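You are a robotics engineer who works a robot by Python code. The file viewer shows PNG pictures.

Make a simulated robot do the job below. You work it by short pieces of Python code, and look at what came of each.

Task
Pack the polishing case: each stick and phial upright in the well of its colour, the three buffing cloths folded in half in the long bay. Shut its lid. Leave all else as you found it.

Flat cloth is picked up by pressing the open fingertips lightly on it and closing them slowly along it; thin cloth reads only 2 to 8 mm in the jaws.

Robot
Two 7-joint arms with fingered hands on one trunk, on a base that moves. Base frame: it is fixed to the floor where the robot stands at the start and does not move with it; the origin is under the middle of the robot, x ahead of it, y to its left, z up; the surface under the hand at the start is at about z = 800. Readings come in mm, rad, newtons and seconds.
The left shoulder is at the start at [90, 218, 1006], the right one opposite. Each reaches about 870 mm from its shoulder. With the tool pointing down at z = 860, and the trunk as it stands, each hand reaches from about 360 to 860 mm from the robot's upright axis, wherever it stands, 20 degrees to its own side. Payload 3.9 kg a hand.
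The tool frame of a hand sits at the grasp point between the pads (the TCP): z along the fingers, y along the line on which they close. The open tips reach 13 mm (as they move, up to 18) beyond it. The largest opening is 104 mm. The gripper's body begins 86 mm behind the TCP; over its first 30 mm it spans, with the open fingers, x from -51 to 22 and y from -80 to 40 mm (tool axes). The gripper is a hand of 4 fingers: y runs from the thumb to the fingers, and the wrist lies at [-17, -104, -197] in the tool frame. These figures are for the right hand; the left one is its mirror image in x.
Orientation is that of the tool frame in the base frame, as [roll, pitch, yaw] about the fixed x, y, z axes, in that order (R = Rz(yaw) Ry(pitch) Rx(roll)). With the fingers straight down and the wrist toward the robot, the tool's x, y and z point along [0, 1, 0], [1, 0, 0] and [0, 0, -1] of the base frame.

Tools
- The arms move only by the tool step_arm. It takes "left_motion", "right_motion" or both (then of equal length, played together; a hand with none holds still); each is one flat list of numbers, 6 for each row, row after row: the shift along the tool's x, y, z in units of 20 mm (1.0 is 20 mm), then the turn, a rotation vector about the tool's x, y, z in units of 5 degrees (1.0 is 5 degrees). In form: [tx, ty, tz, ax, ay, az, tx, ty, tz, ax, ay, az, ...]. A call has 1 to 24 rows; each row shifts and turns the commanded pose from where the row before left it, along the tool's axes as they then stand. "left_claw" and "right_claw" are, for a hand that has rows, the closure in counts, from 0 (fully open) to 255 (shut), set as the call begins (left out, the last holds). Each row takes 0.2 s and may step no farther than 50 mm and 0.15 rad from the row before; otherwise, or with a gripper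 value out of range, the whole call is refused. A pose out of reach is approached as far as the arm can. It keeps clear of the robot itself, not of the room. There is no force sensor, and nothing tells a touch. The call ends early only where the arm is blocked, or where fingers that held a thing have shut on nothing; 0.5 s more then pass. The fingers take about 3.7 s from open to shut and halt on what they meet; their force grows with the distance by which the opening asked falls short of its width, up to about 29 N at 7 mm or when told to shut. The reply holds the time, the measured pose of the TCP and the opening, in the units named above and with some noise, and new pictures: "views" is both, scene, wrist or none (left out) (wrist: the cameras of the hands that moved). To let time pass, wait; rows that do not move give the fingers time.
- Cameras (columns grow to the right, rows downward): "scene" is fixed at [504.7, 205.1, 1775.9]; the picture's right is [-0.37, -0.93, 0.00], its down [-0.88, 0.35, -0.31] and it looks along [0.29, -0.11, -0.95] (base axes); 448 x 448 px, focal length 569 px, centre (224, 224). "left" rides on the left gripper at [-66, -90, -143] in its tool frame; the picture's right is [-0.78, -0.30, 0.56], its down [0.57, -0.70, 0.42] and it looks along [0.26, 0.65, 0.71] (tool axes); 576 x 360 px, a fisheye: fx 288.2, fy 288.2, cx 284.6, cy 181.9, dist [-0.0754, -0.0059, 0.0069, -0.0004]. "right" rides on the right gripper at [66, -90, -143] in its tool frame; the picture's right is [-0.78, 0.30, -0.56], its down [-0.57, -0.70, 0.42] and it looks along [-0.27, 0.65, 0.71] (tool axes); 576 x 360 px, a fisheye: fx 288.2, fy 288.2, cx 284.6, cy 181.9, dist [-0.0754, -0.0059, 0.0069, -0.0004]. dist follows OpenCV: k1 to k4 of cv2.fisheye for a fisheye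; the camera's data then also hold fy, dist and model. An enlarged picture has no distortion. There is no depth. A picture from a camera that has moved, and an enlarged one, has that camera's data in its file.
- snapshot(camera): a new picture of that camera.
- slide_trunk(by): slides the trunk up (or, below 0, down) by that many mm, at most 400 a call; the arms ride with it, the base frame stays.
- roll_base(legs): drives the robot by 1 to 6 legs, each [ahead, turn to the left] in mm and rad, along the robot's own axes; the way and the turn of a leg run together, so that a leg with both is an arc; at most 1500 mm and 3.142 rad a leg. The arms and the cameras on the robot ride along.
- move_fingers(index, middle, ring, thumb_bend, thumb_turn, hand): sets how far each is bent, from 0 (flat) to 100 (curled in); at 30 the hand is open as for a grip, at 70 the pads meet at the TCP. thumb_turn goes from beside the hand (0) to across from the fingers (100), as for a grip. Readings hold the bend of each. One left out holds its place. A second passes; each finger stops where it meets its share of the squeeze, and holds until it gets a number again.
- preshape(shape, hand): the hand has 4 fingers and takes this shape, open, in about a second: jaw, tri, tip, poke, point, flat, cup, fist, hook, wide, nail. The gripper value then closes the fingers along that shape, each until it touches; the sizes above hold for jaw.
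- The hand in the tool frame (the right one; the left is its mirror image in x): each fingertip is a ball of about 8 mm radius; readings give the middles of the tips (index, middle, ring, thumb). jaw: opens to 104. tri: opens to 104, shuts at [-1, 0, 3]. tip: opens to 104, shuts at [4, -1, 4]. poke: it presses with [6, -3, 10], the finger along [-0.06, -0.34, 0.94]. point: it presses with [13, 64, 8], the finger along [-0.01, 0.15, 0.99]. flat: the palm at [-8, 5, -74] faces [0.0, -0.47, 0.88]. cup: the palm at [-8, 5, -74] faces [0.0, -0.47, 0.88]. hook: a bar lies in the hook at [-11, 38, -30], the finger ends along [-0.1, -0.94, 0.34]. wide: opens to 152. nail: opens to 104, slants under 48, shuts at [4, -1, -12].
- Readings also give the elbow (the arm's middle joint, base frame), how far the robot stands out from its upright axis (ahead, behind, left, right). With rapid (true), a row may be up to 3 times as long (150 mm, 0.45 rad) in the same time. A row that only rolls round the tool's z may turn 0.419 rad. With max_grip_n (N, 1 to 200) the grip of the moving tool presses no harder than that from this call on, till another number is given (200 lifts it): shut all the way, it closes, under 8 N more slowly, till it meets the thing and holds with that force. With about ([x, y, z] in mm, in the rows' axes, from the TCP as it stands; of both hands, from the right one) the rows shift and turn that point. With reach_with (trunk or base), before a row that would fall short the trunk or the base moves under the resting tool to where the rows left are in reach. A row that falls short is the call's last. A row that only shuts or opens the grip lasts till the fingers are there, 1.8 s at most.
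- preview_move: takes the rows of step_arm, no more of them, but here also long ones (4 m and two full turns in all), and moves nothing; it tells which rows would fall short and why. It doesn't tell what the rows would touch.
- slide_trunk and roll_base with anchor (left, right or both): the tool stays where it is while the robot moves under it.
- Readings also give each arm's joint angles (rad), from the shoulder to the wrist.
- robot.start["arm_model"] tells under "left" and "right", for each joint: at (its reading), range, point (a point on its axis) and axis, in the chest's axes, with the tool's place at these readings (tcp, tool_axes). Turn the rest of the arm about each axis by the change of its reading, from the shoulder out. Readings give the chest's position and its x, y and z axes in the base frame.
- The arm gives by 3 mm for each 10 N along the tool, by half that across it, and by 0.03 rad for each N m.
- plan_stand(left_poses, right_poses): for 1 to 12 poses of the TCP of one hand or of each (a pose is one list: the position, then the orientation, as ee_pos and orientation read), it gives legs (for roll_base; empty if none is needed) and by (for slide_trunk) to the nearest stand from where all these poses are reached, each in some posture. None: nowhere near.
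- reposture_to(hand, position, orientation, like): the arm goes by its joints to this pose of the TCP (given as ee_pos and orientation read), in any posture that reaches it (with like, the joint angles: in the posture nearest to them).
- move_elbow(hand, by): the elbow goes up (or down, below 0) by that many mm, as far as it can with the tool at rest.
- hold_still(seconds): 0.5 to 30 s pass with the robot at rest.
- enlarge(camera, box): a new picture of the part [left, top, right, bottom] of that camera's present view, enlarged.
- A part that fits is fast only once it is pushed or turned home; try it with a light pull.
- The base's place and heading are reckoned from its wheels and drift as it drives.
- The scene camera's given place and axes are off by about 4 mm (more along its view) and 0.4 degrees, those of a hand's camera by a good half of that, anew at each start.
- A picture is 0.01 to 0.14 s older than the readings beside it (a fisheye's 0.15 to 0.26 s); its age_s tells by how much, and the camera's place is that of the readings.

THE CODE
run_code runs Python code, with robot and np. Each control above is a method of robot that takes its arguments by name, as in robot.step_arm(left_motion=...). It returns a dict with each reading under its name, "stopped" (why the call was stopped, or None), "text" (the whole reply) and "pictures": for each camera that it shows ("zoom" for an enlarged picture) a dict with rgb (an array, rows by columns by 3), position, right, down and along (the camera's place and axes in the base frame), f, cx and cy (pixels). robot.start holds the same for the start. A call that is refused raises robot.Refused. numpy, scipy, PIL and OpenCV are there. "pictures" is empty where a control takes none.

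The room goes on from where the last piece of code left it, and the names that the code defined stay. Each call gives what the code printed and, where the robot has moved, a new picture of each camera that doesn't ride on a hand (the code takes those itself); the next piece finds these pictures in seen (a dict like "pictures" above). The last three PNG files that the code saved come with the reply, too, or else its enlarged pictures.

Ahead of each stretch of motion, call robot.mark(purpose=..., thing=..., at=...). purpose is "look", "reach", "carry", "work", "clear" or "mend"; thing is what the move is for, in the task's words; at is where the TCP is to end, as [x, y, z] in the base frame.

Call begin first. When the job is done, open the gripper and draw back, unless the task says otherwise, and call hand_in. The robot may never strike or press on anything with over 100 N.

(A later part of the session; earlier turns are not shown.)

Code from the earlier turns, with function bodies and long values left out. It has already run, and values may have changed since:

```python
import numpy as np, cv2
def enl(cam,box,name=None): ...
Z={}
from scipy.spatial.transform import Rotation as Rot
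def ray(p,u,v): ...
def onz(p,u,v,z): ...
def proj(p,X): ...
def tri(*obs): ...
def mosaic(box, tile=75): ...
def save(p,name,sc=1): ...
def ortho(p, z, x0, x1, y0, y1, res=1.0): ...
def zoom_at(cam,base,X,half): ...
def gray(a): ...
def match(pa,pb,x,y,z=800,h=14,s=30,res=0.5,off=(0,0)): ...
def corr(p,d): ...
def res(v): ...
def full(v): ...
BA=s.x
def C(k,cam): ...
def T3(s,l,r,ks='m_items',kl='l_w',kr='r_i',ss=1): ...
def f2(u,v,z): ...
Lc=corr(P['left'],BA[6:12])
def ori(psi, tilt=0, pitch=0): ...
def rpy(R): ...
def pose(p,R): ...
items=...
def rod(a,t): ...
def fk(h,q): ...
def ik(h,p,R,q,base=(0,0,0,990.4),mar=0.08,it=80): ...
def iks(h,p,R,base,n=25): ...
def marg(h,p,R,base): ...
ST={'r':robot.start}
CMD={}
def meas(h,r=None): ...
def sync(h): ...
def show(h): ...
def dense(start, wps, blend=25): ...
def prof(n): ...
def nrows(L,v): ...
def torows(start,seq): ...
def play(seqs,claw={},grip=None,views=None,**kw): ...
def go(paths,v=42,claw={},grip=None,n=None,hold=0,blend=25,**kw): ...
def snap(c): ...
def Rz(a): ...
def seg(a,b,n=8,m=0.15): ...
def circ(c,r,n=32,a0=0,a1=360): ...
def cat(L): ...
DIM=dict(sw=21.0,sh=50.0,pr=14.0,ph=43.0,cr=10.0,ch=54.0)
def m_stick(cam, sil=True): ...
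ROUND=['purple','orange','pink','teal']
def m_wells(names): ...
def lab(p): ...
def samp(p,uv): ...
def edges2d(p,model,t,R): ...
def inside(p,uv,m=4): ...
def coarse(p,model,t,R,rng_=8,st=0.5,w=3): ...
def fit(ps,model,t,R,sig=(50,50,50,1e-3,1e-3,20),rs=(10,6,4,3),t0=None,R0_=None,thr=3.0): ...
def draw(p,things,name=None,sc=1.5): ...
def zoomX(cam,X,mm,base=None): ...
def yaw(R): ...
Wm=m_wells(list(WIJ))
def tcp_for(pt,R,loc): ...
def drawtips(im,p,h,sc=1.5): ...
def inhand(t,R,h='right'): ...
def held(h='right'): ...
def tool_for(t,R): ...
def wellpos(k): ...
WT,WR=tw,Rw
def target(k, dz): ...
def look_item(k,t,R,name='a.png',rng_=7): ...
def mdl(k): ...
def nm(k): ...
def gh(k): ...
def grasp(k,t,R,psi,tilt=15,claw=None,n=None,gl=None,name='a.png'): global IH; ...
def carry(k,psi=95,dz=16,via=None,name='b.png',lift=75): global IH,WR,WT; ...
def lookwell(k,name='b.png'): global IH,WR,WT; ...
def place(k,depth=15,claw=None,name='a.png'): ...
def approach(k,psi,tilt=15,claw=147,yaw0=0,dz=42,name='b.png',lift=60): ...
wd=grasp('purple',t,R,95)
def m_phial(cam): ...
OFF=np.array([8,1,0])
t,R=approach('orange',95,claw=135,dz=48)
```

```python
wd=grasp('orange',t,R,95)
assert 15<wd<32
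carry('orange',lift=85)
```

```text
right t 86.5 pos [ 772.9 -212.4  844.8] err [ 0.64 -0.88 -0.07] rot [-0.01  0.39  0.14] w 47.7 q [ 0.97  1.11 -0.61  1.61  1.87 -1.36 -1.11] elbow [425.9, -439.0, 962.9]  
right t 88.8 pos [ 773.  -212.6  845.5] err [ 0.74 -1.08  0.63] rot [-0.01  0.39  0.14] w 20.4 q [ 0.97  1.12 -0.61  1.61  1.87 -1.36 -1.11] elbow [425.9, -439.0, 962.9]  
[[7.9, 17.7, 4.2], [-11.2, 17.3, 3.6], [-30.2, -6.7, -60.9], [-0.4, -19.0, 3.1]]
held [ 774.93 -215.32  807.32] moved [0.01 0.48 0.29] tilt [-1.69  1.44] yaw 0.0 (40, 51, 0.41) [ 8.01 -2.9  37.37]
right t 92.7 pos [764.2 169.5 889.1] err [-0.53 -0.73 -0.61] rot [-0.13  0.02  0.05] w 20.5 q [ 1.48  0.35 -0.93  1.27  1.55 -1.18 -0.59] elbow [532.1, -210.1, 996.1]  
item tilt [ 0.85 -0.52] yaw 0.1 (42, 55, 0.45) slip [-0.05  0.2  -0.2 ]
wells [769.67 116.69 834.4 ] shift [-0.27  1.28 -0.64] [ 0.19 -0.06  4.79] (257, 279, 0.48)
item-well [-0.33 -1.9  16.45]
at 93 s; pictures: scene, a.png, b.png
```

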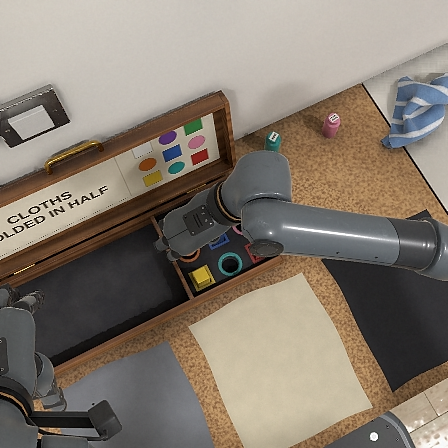

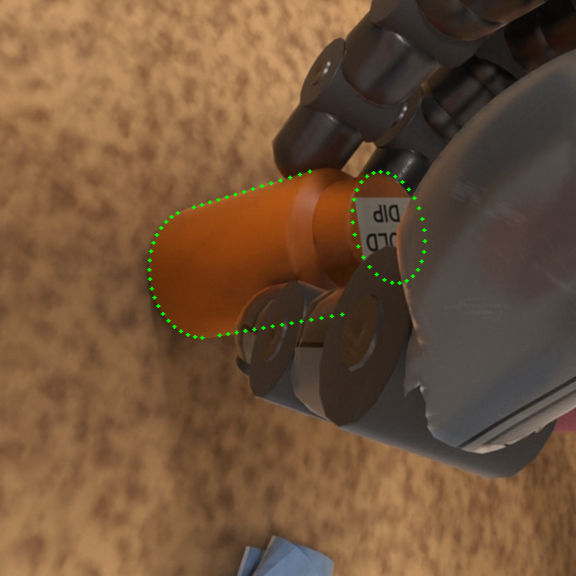

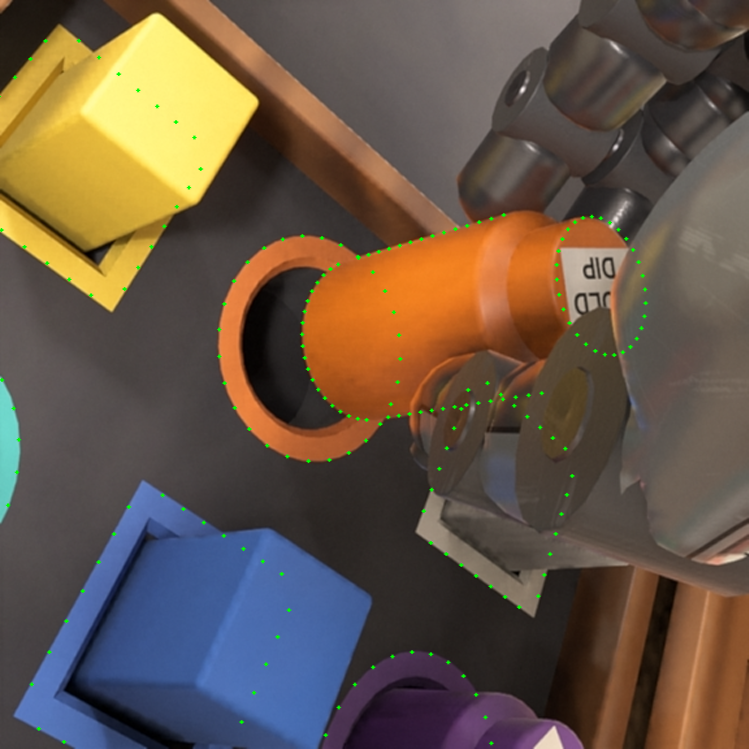

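```python
place('orange',depth=12,claw=165,name=None)
t,R=approach('pink',95,tilt=20,claw=135,dz=48,name='c.png')
assert fit.info[0]>50
wd=grasp('pink',t,R,95,tilt=20)
assert 15<wd<32
carry('pink',lift=85)
```

```text
right t 94.3 pos [764.6 171.2 860.8] err [ 0.13 -1.19 -0.44] rot [-0.13  0.21  0.18] w 20.5 q [ 1.43  0.34 -0.96  1.29  1.51 -1.13 -0.59] elbow [530.9, -211.9, 981.0]  
right t 95.9 pos [764.4 171.2 861.2] err [-0.07 -1.19 -0.04] rot [-0.13  0.21  0.18] w 36.8 q [ 1.43  0.34 -0.96  1.29  1.51 -1.13 -0.59] elbow [530.9, -211.9, 981.0]  
right t 99.0 pos [ 889.9 -159.9  893.3] err [-0.32 -1.56  0.17] rot [-0.1   0.11  0.22] w 46.8 q [ 1.35  0.73 -0.71  0.97  1.73 -1.42 -1.31] elbow [510.0, -327.0, 1002.0]  
pink seen [ 892.89 -162.82  806.89] yaw -0.0 (63, 73, 0.72) shift [-0.31 -0.22 -0.61]
right t 100.7 pos [ 890.4 -159.5  844.6] err [ 0.49 -0.94  0.08] rot [-0.1   0.11  0.22] w 46.8 q [ 1.28  0.73 -0.74  1.    1.74 -1.34 -1.34] elbow [506.1, -333.0, 980.0]  
right t 102.8 pos [ 890.5 -159.5  844.5] err [ 0.59 -0.94 -0.02] rot [-0.1   0.11  0.22] w 21.7 q [ 1.28  0.73 -0.74  1.    1.74 -1.34 -1.34] elbow [507.1, -333.1, 979.8]  
[[8.5, 19.5, 4.5], [-11.1, 19.8, 4.1], [-30.4, -6.5, -60.4], [-0.4, -17.9, 2.5]]
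held [ 894.73 -160.52  807.15] moved [1.84 2.31 0.26] tilt [-2.39  0.83] yaw 0.0 (41, 48, 0.44) [ 8.83 -1.34 36.52]
right t 106.0 pos [771.5  62.6 887.6] err [ 0.07 -1.12 -0.13] rot [-0.03  0.06  0.11] w 22.0 q [ 1.32  0.64 -0.87  1.58  1.55 -1.19 -0.64] elbow [517.1, -305.0, 978.0]  
item tilt [0.18 0.19] yaw 0.1 (44, 49, 0.29) slip [ 0.07 -0.45 -0.02]
wells [770.54 115.27 835.82] shift [ 0.87 -1.42  1.41] [ 0.24 -0.32  4.85] (236, 288, 0.48)
item-well [-0.93 -0.18 14.48]
at 106 s; pictures: scene, c.png, a.png, b.png
```

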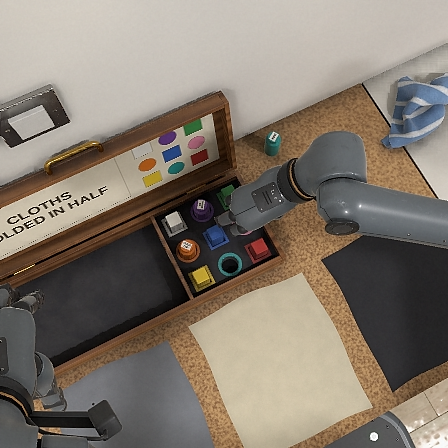

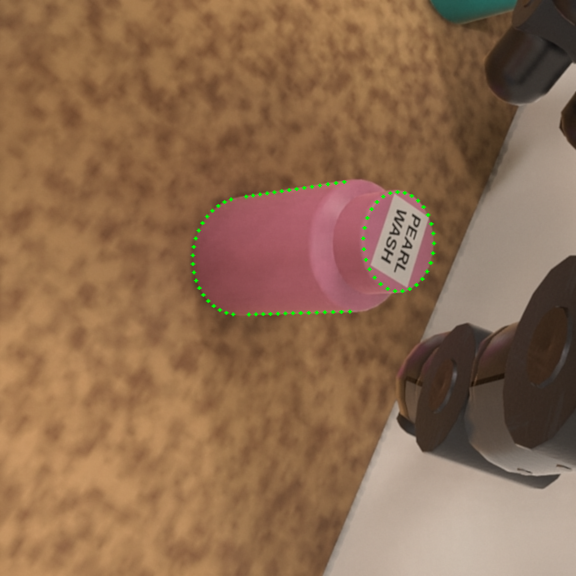

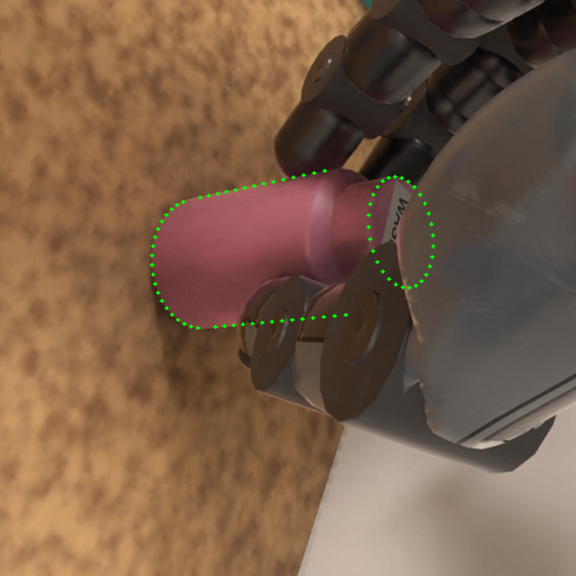

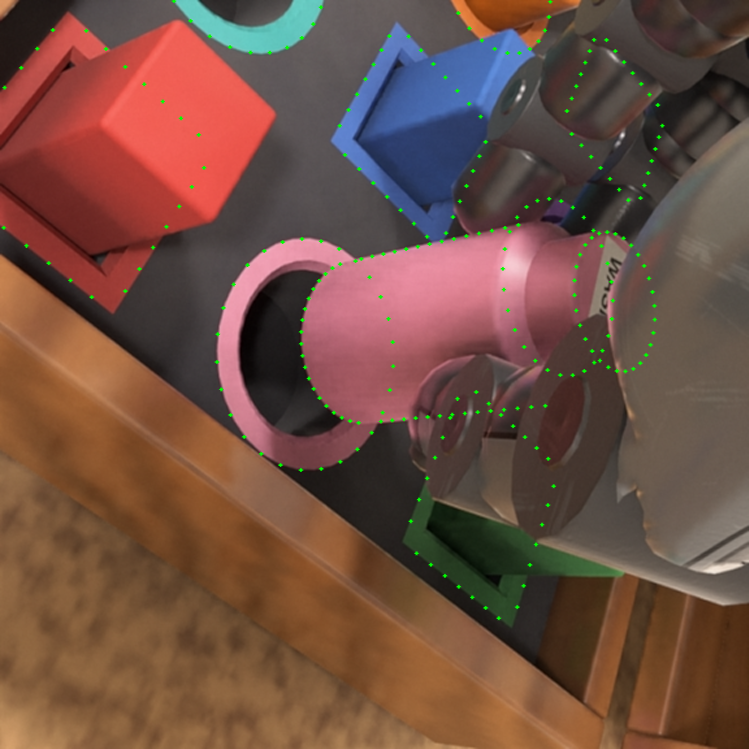

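```python
place('pink',depth=11,claw=165,name=None)
k='teal'; t=np.array([*items[k],807.0])+OFF; Rg=ori(95,25); G=tcp_for(t+[0,0,gh(k)],Rg,[-1.2,-3.5,4.3])
robot.mark(purpose='reach',thing=nm(k),at=list(map(float,G)))
p0,Rc=CMD['right']
go({'right':[(p0+[0,0,58],Rc),(np.array([815,-45,918.]),Rg),(G+[-3,0,50],Rg)]},claw={'right':140},hold=2,blend=30)
t,R=look_item(k,t,np.eye(3),'a.png')
save(zoomX('right',t+[20,30,60],100),'b.png',1.3)
save(zoomX('scene',t+[0,0,90],110),'c.png',1.5)
```

```text
right t 107.7 pos [772.4  62.6 862.1] err [ 0.3  -1.06 -0.13] rot [-0.26 -0.08  0.11] w 22.0 q [ 1.28  0.65 -0.9   1.6   1.52 -1.13 -0.65] elbow [513.8, -310.0, 967.9]  
right t 109.0 pos [772.3  62.8 862.5] err [ 0.2  -0.86  0.27] rot [-0.26 -0.13  0.11] w 38.0 q [ 1.28  0.65 -0.9   1.6   1.52 -1.13 -0.65] elbow [513.8, -310.0, 967.9]  
right t 111.3 pos [893.5 -44.4 894.3] err [ 0.6  -0.33 -0.09] rot [0.03 0.02 0.03] w 46.7 q [ 1.38  0.62 -0.8   1.09  1.63 -1.22 -1.14] elbow [521.9, -293.1, 995.9]  
teal seen [900.24 -45.26 807.  ] yaw -0.0 (63, 75, 0.65) shift [1.14 2.04 0.  ]
at 111 s; pictures: scene, a.png, b.png, c.png
```

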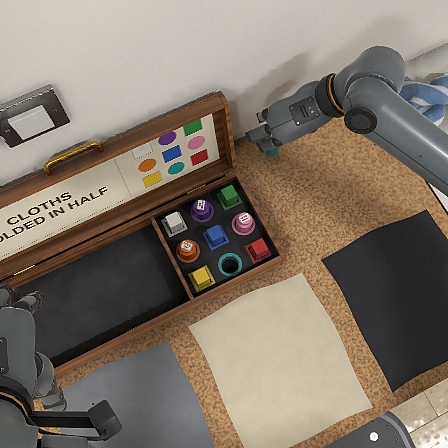

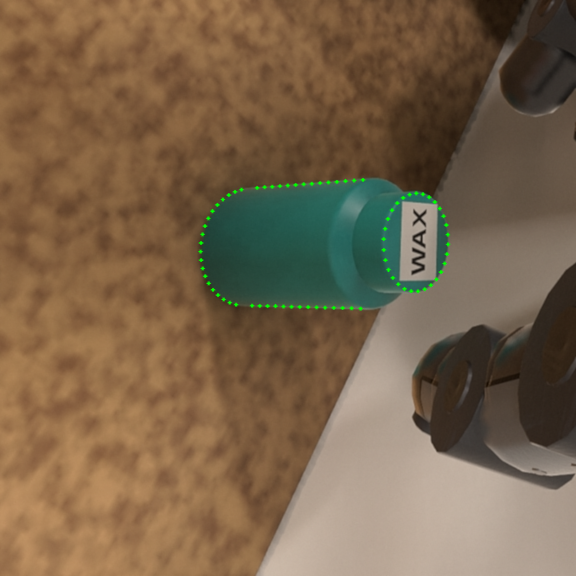

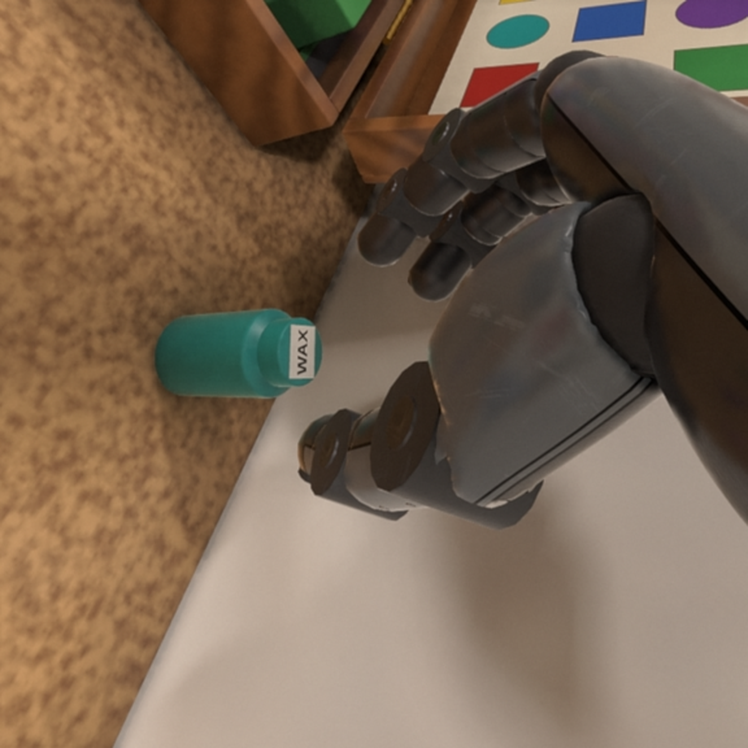

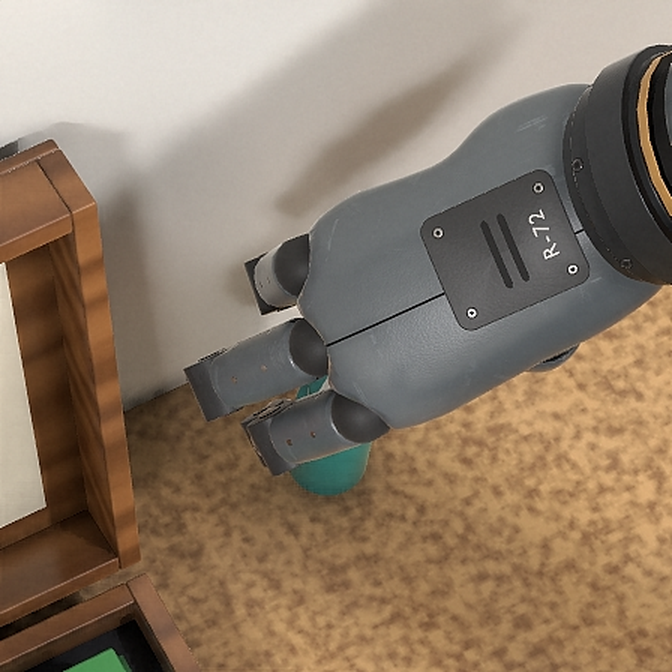

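```python
wd=grasp('teal',t,R,95,tilt=25,gl=[-1.2,-3.0,4.3])
assert 15<wd<32
Rc=CMD['right'][1]
carry('teal',lift=70,via=[(np.array([800,-35,928.]),Rc)])
```

```text
right t 112.8 pos [897.3 -43.4 844.5] err [ 0.22 -0.88  0.11] rot [ 0.03  0.02 -0.08] w 46.7 q [ 1.3   0.59 -0.81  1.09  1.6  -1.16 -1.17] elbow [518.8, -292.9, 970.9]  
right t 114.9 pos [897.2 -43.6 844.7] err [ 0.12 -1.08  0.31] rot [ 0.03  0.02 -0.08] w 18.7 q [ 1.3   0.59 -0.81  1.09  1.6  -1.16 -1.17] elbow [518.8, -292.9, 970.9]  
[[7.7, 17.7, 5.7], [-11.9, 18.4, 4.3], [-30.0, -6.6, -61.1], [-1.0, -19.8, 2.5]]
held [901.19 -47.24 807.2 ] moved [ 0.95 -1.98  0.2 ] tilt [-3.28  0.59] yaw 0.0 (40, 43, 0.37) [12.51 -3.99 35.54]
right t 118.1 pos [714.8 112.5 888.8] err [-0.39 -1.33 -0.42] rot [-0.34 -0.12  0.08] w 18.6 q [ 1.31  0.64 -0.94  1.81  1.36 -1.11 -0.39] elbow [516.9, -303.1, 975.0]  
item tilt [-1.07 -1.23] yaw 0.1 (42, 46, 0.31) slip [-0.29  0.54 -0.59]
wells [768.82 115.87 835.29] shift [-1.72  0.6  -0.53] [ 0.21 -0.28  4.98] (204, 253, 0.49)
item-well [ 1.4  -1.5  16.76]
at 118 s; pictures: scene, a.png, b.png
```

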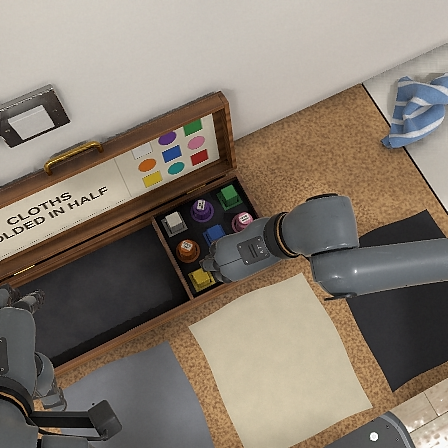

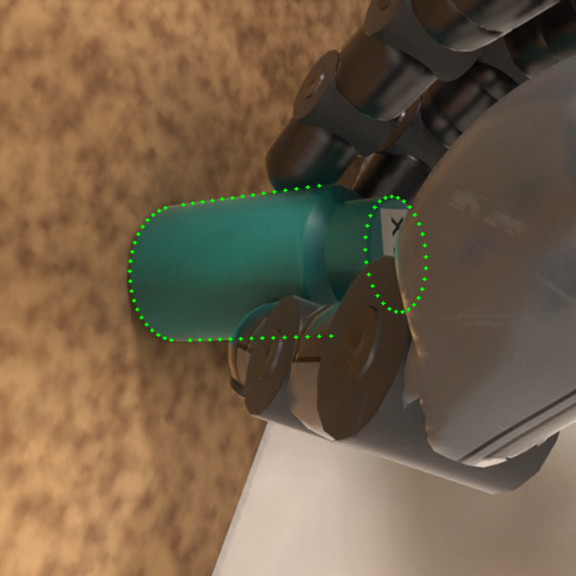

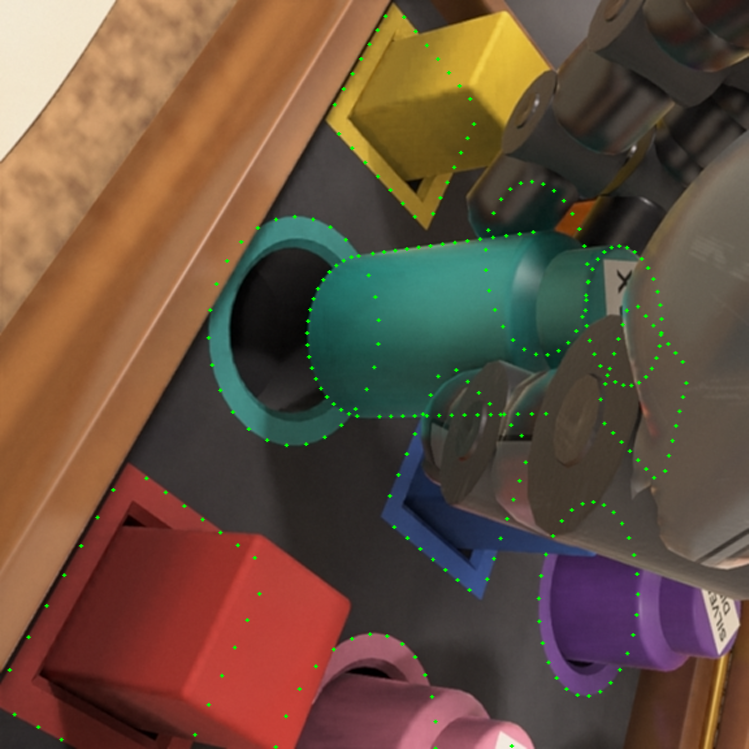

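```python
place('teal',depth=13,claw=165,name=None)
p0,Rc=CMD['right']
robot.mark(purpose='clear',thing='teal phial',at=[620,90,980])
go({'right':[(p0+[0,0,60],Rc),(np.array([620,90,980.]),ori(50,10))]},claw={'right':135},hold=2,blend=30)
Z['m_w2']=mosaic([145,165,295,315]); save(Z['m_w2'],'a.png')
save(zoomX('left',WT+[0,0,20],130),'b.png',1.5)
save(snap('right'),'c.png',1.7)
```

```text
right t 119.7 pos [714.2 114.6 858.8] err [-0.16 -1.44 -0.63] rot [-0.09 -0.12 -0.02] w 18.7 q [ 1.29  0.62 -0.99  1.81  1.33 -1.08 -0.38] elbow [516.0, -301.9, 965.0]  
right t 121.3 pos [714.5 114.3 859.3] err [ 0.14 -1.74 -0.13] rot [ 0.02 -0.11 -0.03] w 37.1 q [ 1.29  0.63 -0.99  1.81  1.33 -1.08 -0.38] elbow [516.0, -301.9, 965.0]  
right t 123.8 pos [620.3  88.6 979.3] err [ 0.3 -1.4 -0.7] rot [-0.14  0.15 -0.  ] w 47.7 q [ 1.51  0.71 -0.9   2.1   1.25 -1.53  0.74] elbow [517.0, -304.0, 1040.0]
at 124 s; pictures: scene, a.png, b.png, c.png
```

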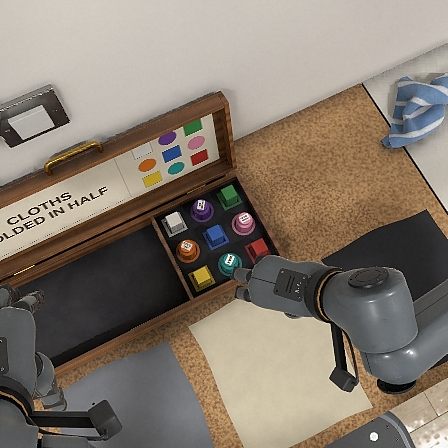

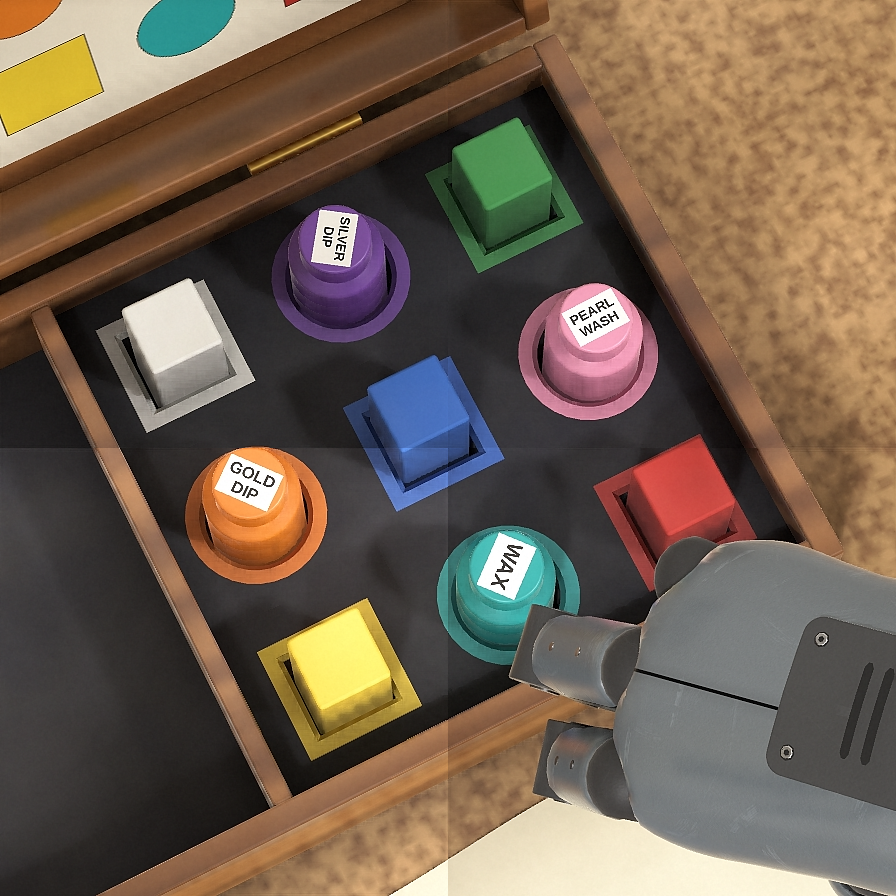

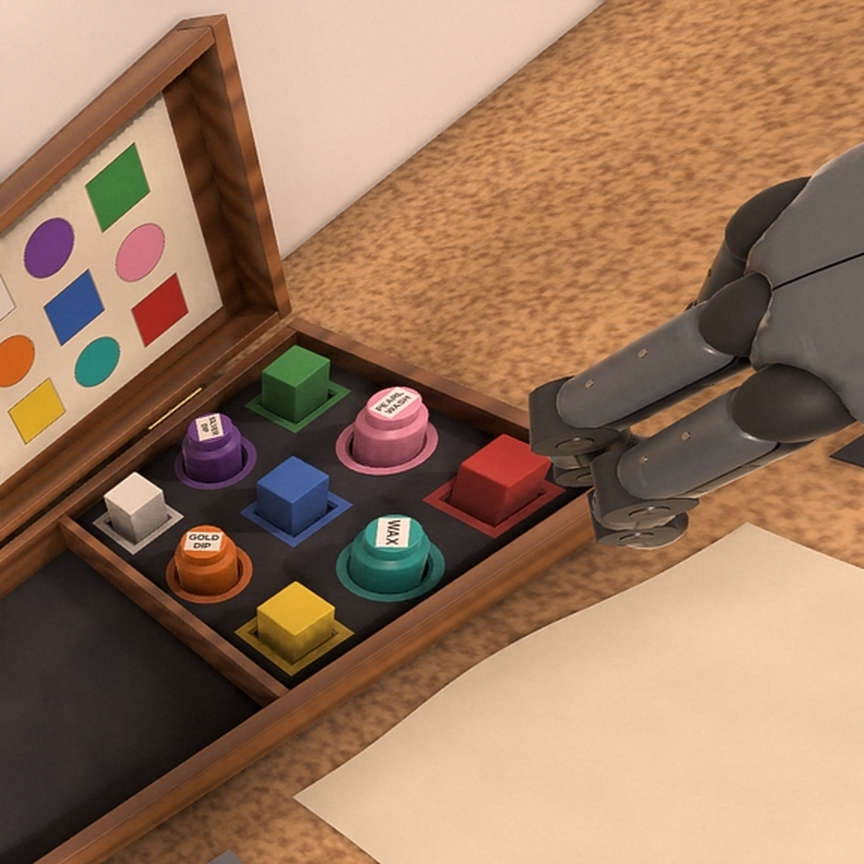

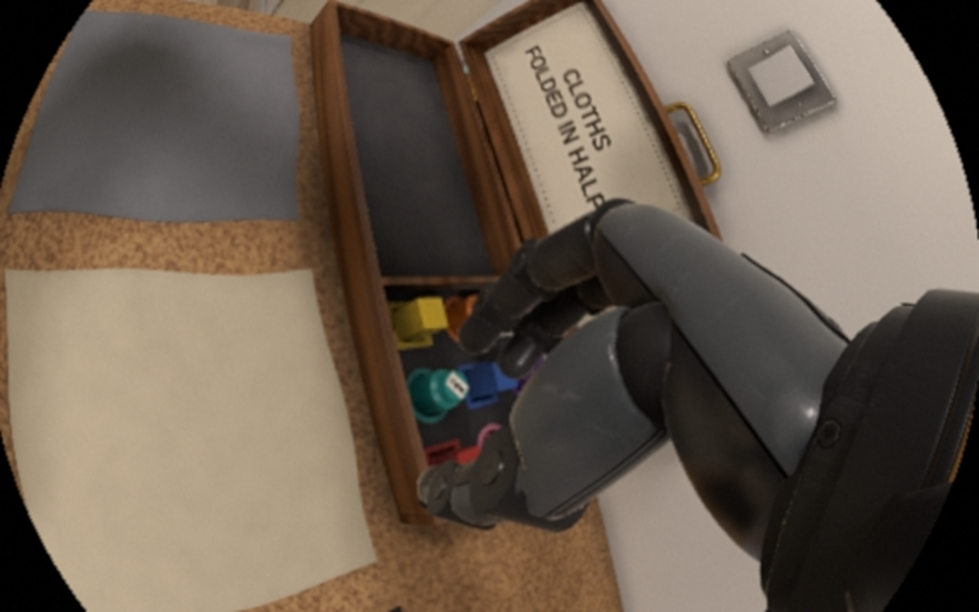

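```python
Sw2=C('m_w2','scene'); tws,Rws=fit(Sw2,Wm,[764,112.5,838.2],Rz(4.9),sig=(5,5,.01,.001,.001,2)); print('case now',tws,yaw(Rws))
pl=zoomX('left',WT+[0,0,20],130); twl,Rwl=fit(pl,Wm,coarse(pl,Wm,np.array([766,112,836.]),Rws,14,1),Rws,sig=(20,20,10,1,1,2)); print('left sees',twl,np.degrees(Rot.from_matrix(Rwl).as_rotvec()),fit.info)
# left picture brought into the scene frame through the wells
Q=Rws@Rwl.T; plc=dict(pl); plc['position']=tws+Q@(pl['position']-twl)
for a in ['right','down','along']: plc[a]=Q@pl[a]
ts={'white':(172,322),'purple':(335,238),'green':(501,164),'orange':(248,481),'blue':(418,402),'pink':(596,316),'yellow':(339,657),'teal':(507,566),'red':(678,484)}
tl={'white':(134,494),'purple':(209,427),'green':(295,369),'orange':(204,541),'blue':(293,481),'pink':(395,403),'yellow':(296,607),'teal':(394,532),'red':(503,460)}
for k in ts: print(k,*tri((Sw2,*ts[k]),(plc,tl[k][0]/1.5,tl[k][1]/1.5)))
def oriL(psi,tilt=0,pitch=0): return ori(psi,-tilt,pitch)
tests=[('right','blk',(565,-245,820),ori(4,-8)),('left','blkL',(552,-75,820),oriL(4,-8)),('right','bei',(540,10,820),ori(4,-8)),('left','beiL',(528,182,820),oriL(4,-8)),('right','gry',(518,267,820),ori(4,-8)),('left','gryL',(508,437,820),oriL(4,-8)),('right','gryUp',(560,267,950),ori(4,-8)),('left','gryLUp',(550,437,950),oriL(4,-8)),('right','blkUp',(570,-245,960),ori(4,-8)),('left','blkLUp',(555,-75,960),oriL(4,-8)),('right','bay',(805,262,835),ori(5,-8,20)),('left','bayL',(792,432,835),oriL(5,-8,20)),('right','bayup',(800,262,920),ori(5,-8,20))]
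for base in [(150,0,0,1100),(150,0,0,1150),(150,0,0,1200),(150,0,0,1250),(150,0,0.2,1150),(150,0,0.2,1200),(100,0,0.2,1150),(100,0,0.2,1200),(100,0,0,1150)]:
    print(base,' '.join(f'{n}:{marg(h,p,R,base)}' for h,n,p,R in tests))
```

```text
case now [763.12 113.2  838.2 ] 5.049343483408063
left sees [765.37 107.88 843.66] [-0.57 -0.15  4.89] (180, 202, 0.24)
white [812.53 169.07 863.89] [0.6, 0.6]
purple [816.67 118.49 871.59] [0.1, 0.1]
green [822.03  65.23 864.38] [0.3, 0.3]
orange [758.94 166.26 871.58] [0.4, 0.4]
blue [764.4  113.66 865.01] [0.5, 0.5]
pink [767.64  58.74 870.87] [0.3, 0.3]
yellow [704.28 160.99 868.51] [0.1, 0.1]
teal [710.05 109.37 872.21] [0.0, 0.0]
red [714.52  56.3  869.17] [0.2, 0.2]
(150, 0, 0, 1100) blk:1 blkL:4 bei:4 beiL:0 gry:7 gryL:1 gryUp:7 gryLUp:1 blkUp:0 blkLUp:1 bay:4 bayL:7 bayup:7
(150, 0, 0, 1150) blk:1 blkL:7 bei:4 beiL:0 gry:7 gryL:4 gryUp:7 gryLUp:1 blkUp:0 blkLUp:1 bay:4 bayL:7 bayup:7
(150, 0, 0, 1200) blk:4 blkL:7 bei:7 beiL:1 gry:4 gryL:4 gryUp:7 gryLUp:1 blkUp:0 blkLUp:4 bay:1 bayL:7 bayup:4
(150, 0, 0, 1250) blk:7 blkL:7 bei:7 beiL:4 gry:4 gryL:7 gryUp:7 gryLUp:4 blkUp:1 blkLUp:4 bay:0 bayL:7 bayup:4
(150, 0, 0.2, 1150) blk:1 blkL:7 bei:4 beiL:1 gry:7 gryL:4 gryUp:7 gryLUp:4 blkUp:0 blkLUp:4 bay:7 bayL:7 bayup:7
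(150, 0, 0.2, 1200) blk:4 blkL:7 bei:4 beiL:4 gry:7 gryL:7 gryUp:7 gryLUp:4 blkUp:0 blkLUp:4 bay:7 bayL:7 bayup:7
(100, 0, 0.2, 1150) blk:1 blkL:7 bei:4 beiL:4 gry:7 gryL:7 gryUp:7 gryLUp:7 blkUp:0 blkLUp:7 bay:7 bayL:7 bayup:7
(100, 0, 0.2, 1200) blk:4 blkL:7 bei:7 beiL:7 gry:7 gryL:7 gryUp:7 gryLUp:7 blkUp:1 blkLUp:7 bay:7 bayL:7 bayup:7
(100, 0, 0, 1150) blk:4 blkL:7 bei:7 beiL:1 gry:7 gryL:7 gryUp:7 gryLUp:4 blkUp:1 blkLUp:4 bay:0 bayL:7 bayup:4
at 124 s; pictures: 296_zoom.png
```

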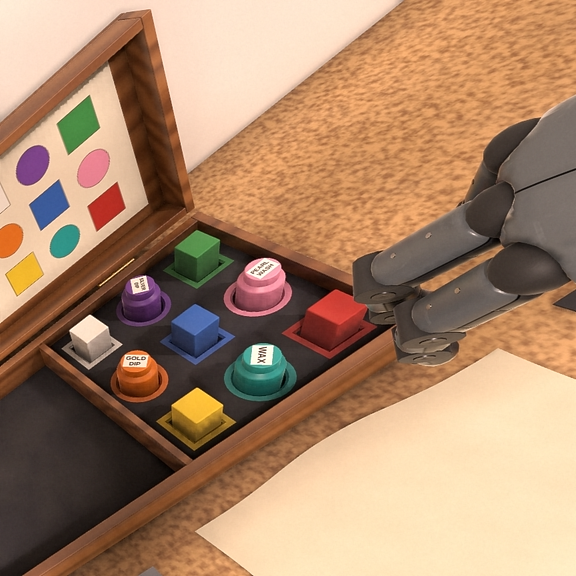

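```python
def m_top(k):
    if k in ROUND: M_=circ((0,0,0),9.8,32)
    else:
        w=10.2;cs=[(w,w,0),(-w,w,0),(-w,-w,0),(w,-w,0)];M_=cat([seg(cs[i],cs[(i+1)%4],9) for i in range(4)])
    return lambda cam:M_
pr_=zoomX('right',WT+[-20,20,20],100); twr,Rwr=fit(pr_,Wm,coarse(pr_,Wm,WT,WR,8,1),WR,sig=(20,20,5,1,1,2)); print('right sees',twr,fit.info)
th=[]
for k in ts:
    t0=tri((Sw2,*ts[k]),(plc,tl[k][0]/1.5,tl[k][1]/1.5))[0]
    ps=corr(zoomX('scene',t0,20),BA[:6])
    a,Ra=fit([ps,plc],m_top(k),t0,Rws,sig=(5,5,10,.001,.001,.001 if k in ROUND else 5),rs=(5,4,3,3),thr=1.5); print(k,a,fit.info); th.append((m_top(k),a,Ra))
draw(plc,th+[(Wm,tws,Rws)],'a.png',2); draw(Sw2,th,'b.png',1); draw(pr_,[(Wm,twr,Rwr)],'c.png',1.5)
```

```text
right sees [766.88 117.01 834.79] (95, 121, 0.73)
white [811.59 169.49 866.63] (52, 53, 0.5)
purple [816.73 118.18 871.46] (32, 48, 1.03)
green [819.86  66.27 869.41] (53, 70, 0.73)
orange [758.67 166.89 873.  ] (31, 58, 1.34)
blue [764.24 113.87 867.33] (51, 66, 0.55)
pink [767.45  59.04 871.76] (39, 55, 0.71)
yellow [703.75 160.56 867.22] (39, 56, 0.26)
teal [710.23 109.4  871.58] (43, 59, 0.76)
red [714.63  55.6  867.95] (40, 53, 0.28)
at 124 s; pictures: a.png, b.png, c.png
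```

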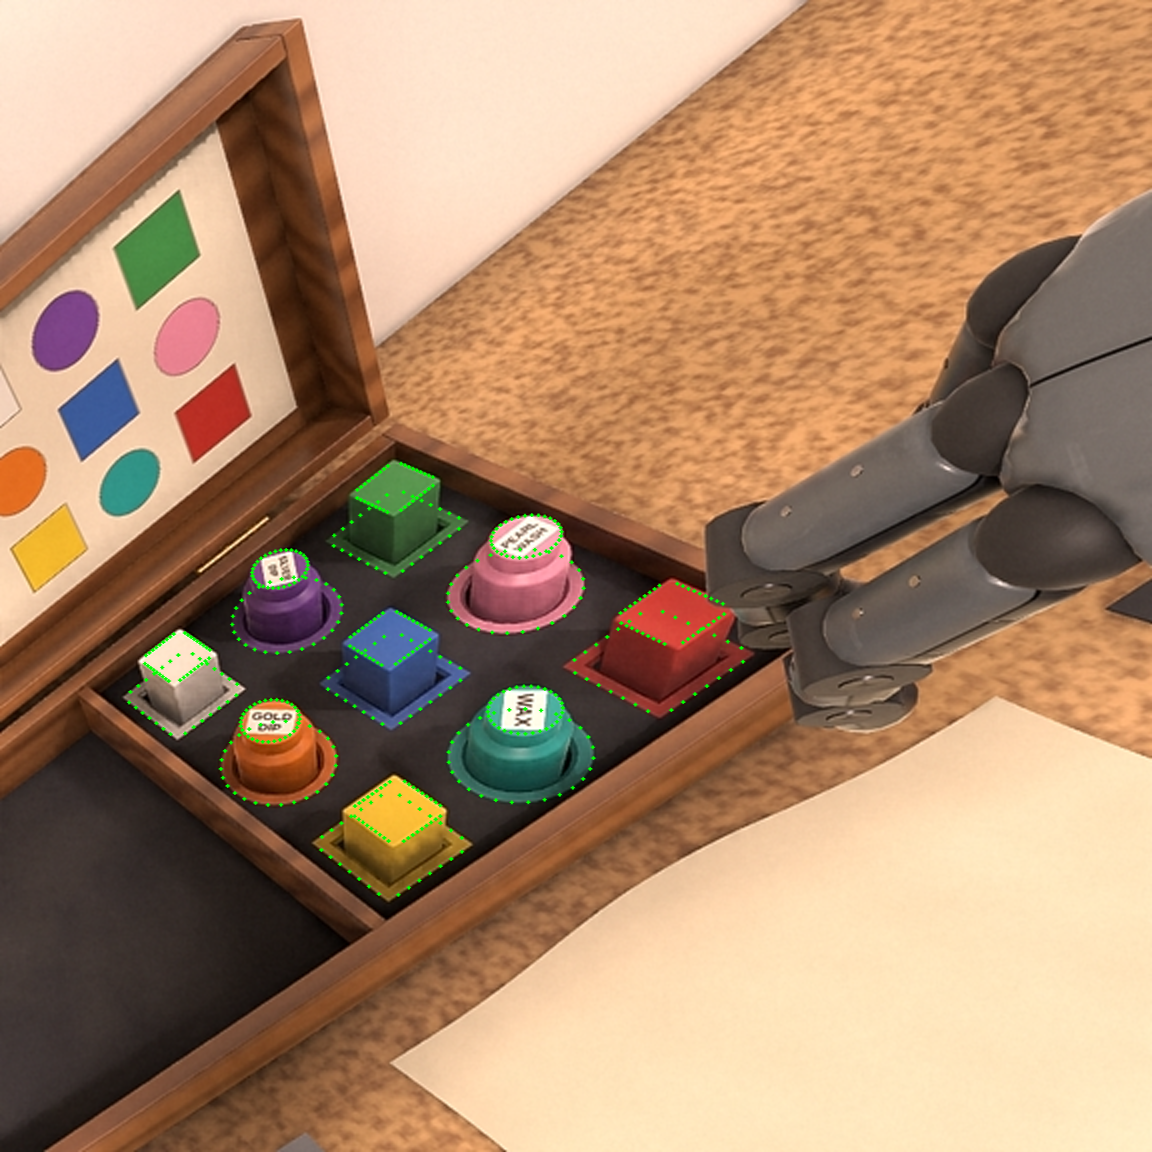

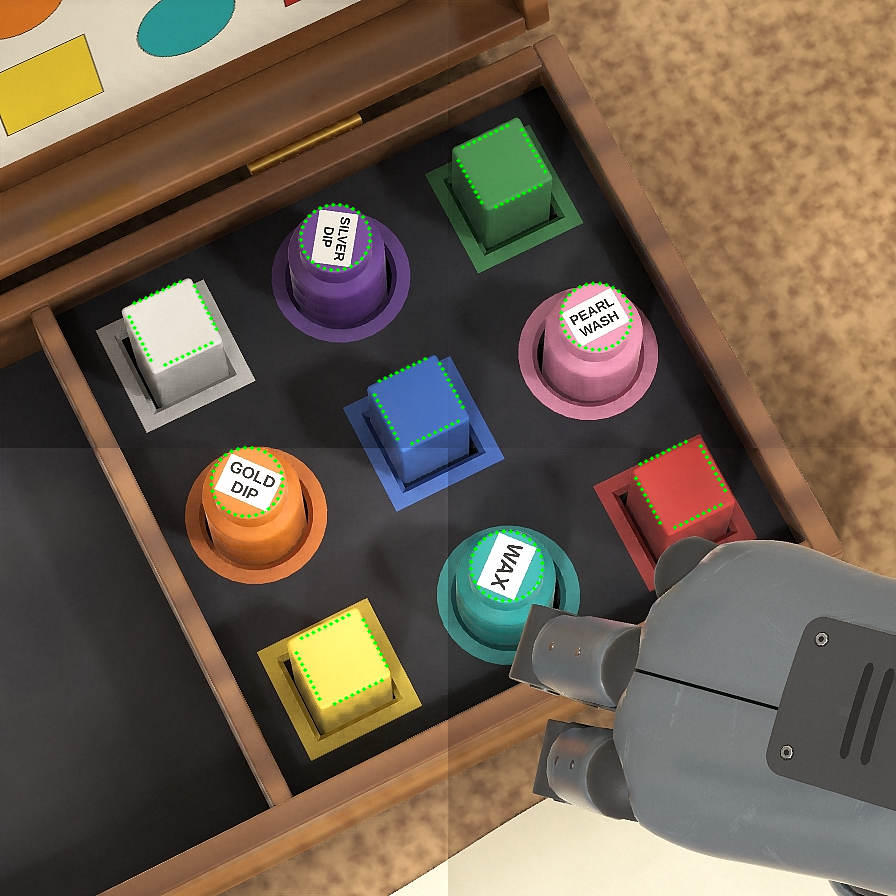

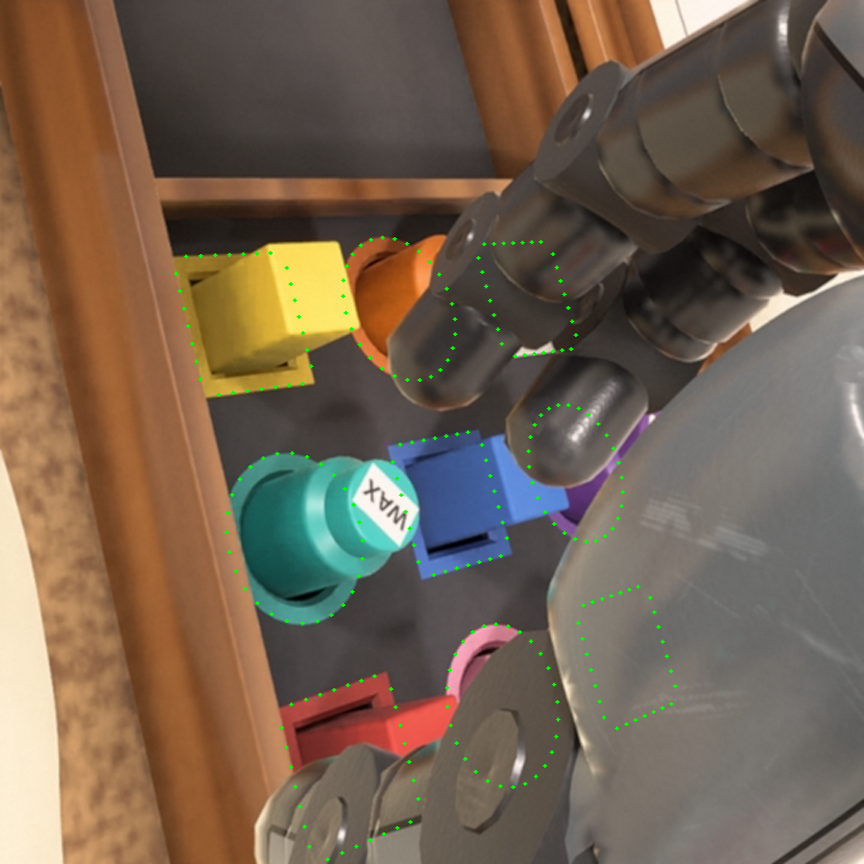

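```python
def grid(im,x0,x1,y0,y1,res,step=50):
    im=im.copy()
    for x in np.arange(np.ceil(x0/step)*step,x1,step):
        v=int((x1-x)/res); cv2.line(im,(0,v),(14,v),(0,255,0),1); cv2.putText(im,'%d'%x,(16,v+4),0,0.4,(0,255,0),1)
        for y in np.arange(np.ceil(y0/step)*step,y1,step):
            u=int((y1-y)/res); cv2.drawMarker(im,(u,v),(0,255,0),cv2.MARKER_CROSS,6)
    for y in np.arange(np.ceil(y0/step)*step,y1,step):
        u=int((y1-y)/res); cv2.putText(im,'%d'%y,(u-12,12),0,0.4,(0,255,0),1)
    return im
# case frame: origin on the table under the blue well
CO=np.array([763.1,113.2,0]);CR=Rz(5.05)
def tocase(X): return CR.T@(np.array(X)-CO)
def fromcase(u): return CO+CR@np.array(u,float)
for nme,X in [('FR',(683.2,18.9,852)),('BR',(857.6,33.7,852)),('FL',(645.3,494,852)),('FLin',(650.2,483.5,852)),('div',(676.9,193.3,849)),('divb',(835.7,205.5,849))]: print(nme,tocase(X))
Z['m_bay']=mosaic([0,205,225,430]); save(Z['m_bay'],'a.png',0.8)
base=snap('left'); Z['l_bay']=zoomX('left',fromcase([0,215,830]),190,base); save(Z['l_bay'],'b.png',1.7)
save(grid(ortho(Lc,809.5,350,720,-300,520,0.7),350,720,-300,520,0.7),'c.png')
```

```text
FR [-87.89 -86.9  852.  ]
BR [ 87.14 -87.51 852.  ]
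FL [-83.82 389.69 852.  ]
FLin [-79.87 378.8  852.  ]
div [-78.81  87.38 849.  ]
divb [ 80.44  85.55 849.  ]
at 124 s; pictures: a.png, b.png, c.png
```

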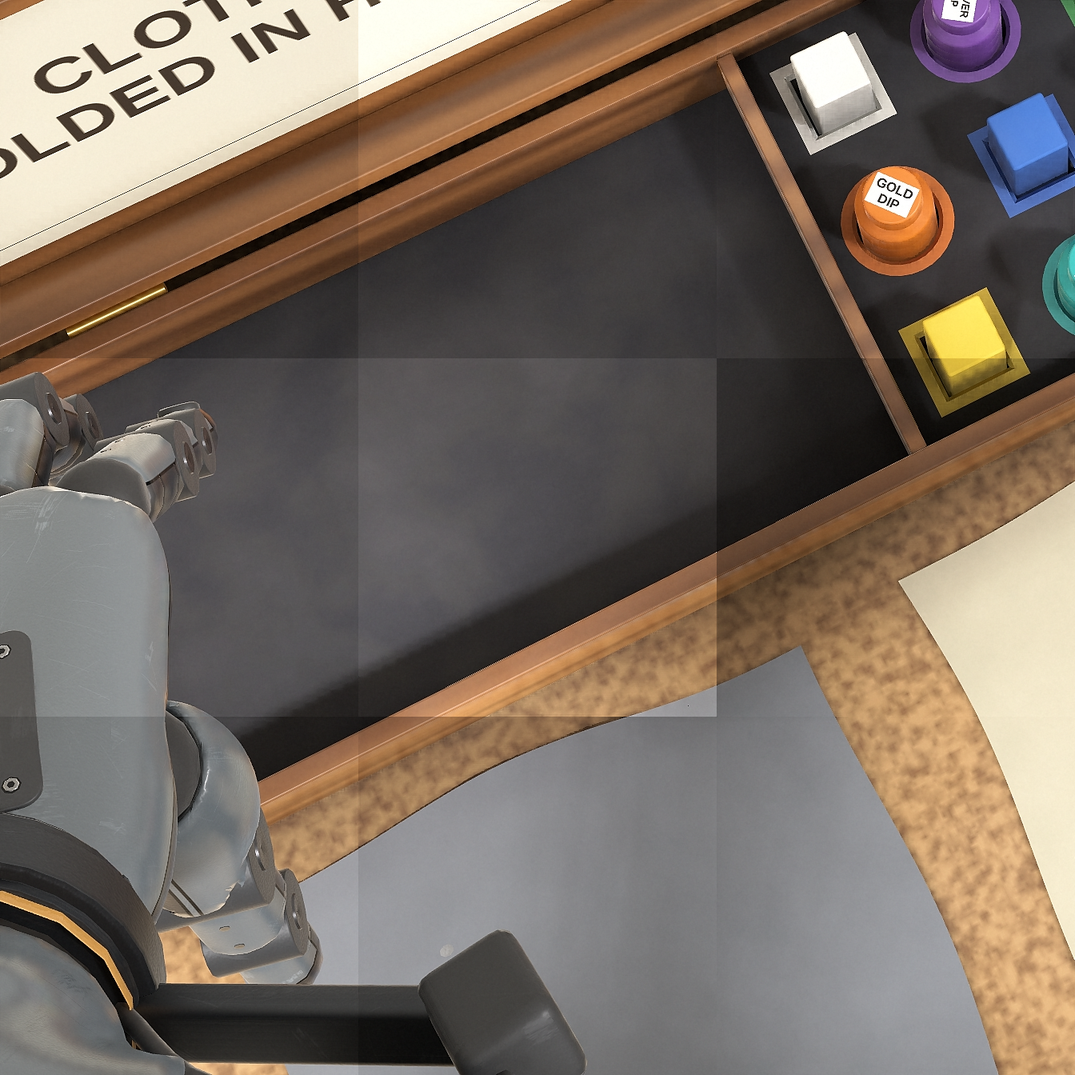

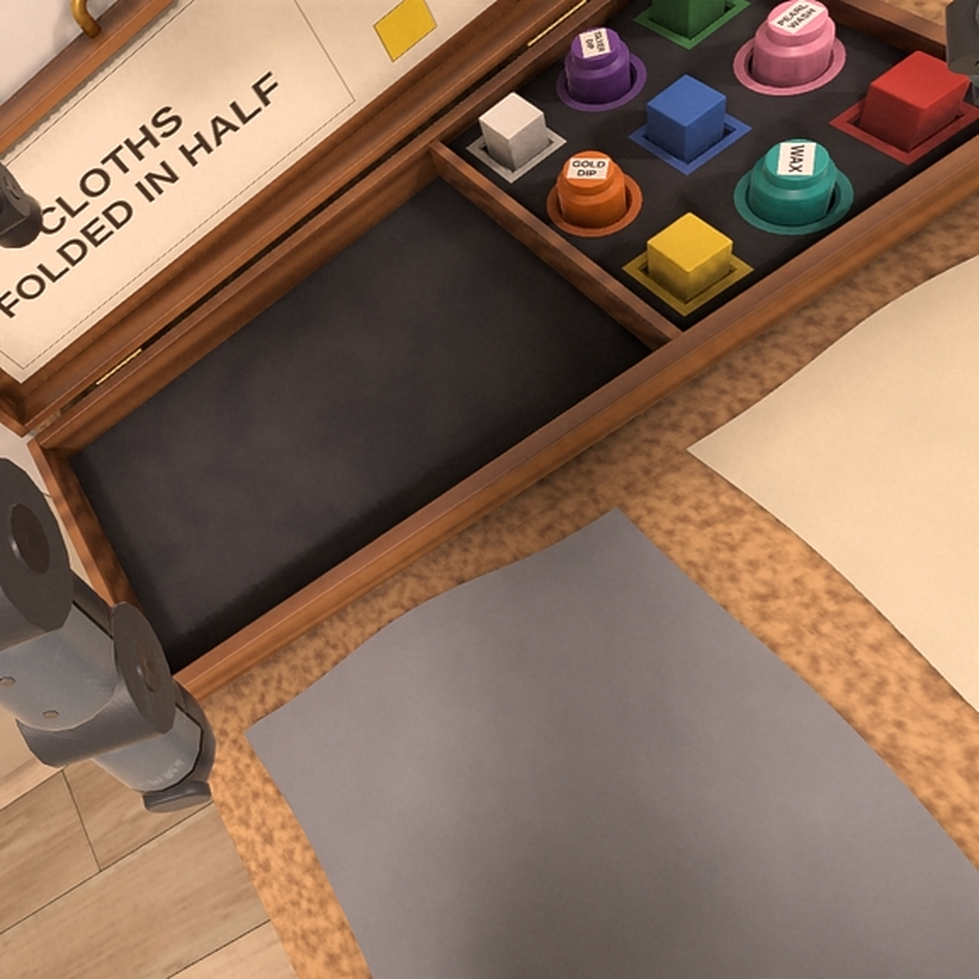

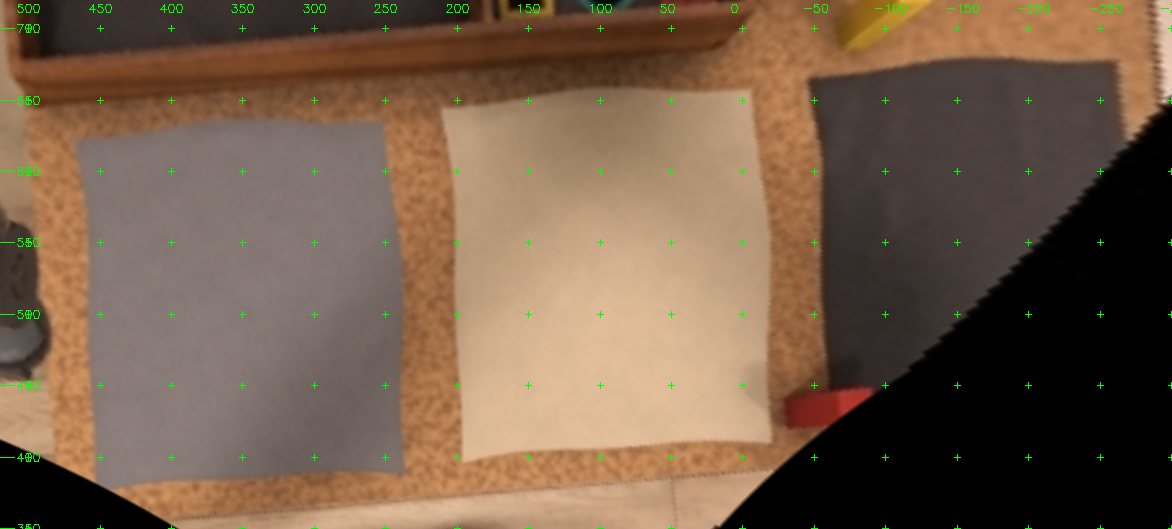

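```python
def reg(p,tw,Rw):
    Q=Rws@Rw.T; q=dict(p); q['position']=tws+Q@(p['position']-tw)
    for a in ['right','down','along']: q[a]=Q@p[a]
    return q
lb=reg(Z['l_bay'],twl,Rwl)
def onplane(p,u,v,axis,val):
    o,d=ray(p,u,v); o=tocase(o); d=CR.T@d; return o+d*(val-o[axis])/d[axis]
print('floor',onplane(lb,446/1.7,178/1.7,0,80.2),onplane(lb,73/1.7,456/1.7,0,80.2),'rim',onplane(lb,47/1.7,449/1.7,0,80.2),onplane(lb,430/1.7,150/1.7,0,80.2))
print(onplane(C('m_bay','scene'),600/0.8,152/0.8,0,80.2))
robot.mark(purpose='reach',thing='grey buffing cloth',at=[511,259,825])
r=robot.slide_trunk(by=200,anchor='both'); ST['r']=r; show('right'); show('left')
r=robot.roll_base(legs=[[-50,0.2]],anchor='both'); ST['r']=r; show('right'); show('left'); print(r['robot x, y, heading'],r['chest position'])
sync('left');sync('right')
r=robot.preshape(shape='tri',hand='left'); ST['r']=r; print(r['left_fingertips'])
```

```text
floor [ 80.2   82.77 809.61] [ 80.2  377.48 816.73] rim [ 80.2  381.96 843.56] [ 80.2   85.61 845.47]
[ 80.2  138.09 812.96]
right t 127.3 pos [620.1  88.9 978.7] err [ 0.1 -1.1 -1.3] rot [-0.14  0.15 -0.  ] w 47.7 q [ 1.21  0.7  -1.26  2.18  0.75 -1.28  0.85] elbow [503.0, -327.2, 1141.9]  
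left t 127.3 pos [ 631.9  367.1 1152.9] err [ 0.6 -0.2 -1.3] rot [-0.17 -0.    0.29] w 103.7 q [ 1.03  2.2  -0.8   2.31  1.78 -0.94  0.62] elbow [184.9, 471.8, 1334.9]  
right t 130.0 pos [621.   88.3 979.5] err [ 1.  -1.7 -0.5] rot [-0.04 -0.08  0.32] w 47.7 q [ 1.11  0.94 -1.18  2.2   0.77 -1.23  0.83] elbow [490.0, -327.1, 1150.0]  
left t 130.0 pos [ 632.   366.6 1154.2] err [ 0.7 -0.7  0. ] rot [ 0.   -0.11  0.06] w 103.7 q [ 1.16  1.51 -0.78  2.01  1.45 -1.24  0.65] elbow [210.0, 506.0, 1250.9]  
[100.1, -3.7, 0.202] [101.6, -5.2, 1191.1]
[[-12.4, 59.0, 2.9], [10.8, 60.7, 4.0], [30.2, -6.7, -48.1], [0.2, -60.2, 1.1]]
at 131 s; pictures: scene
```

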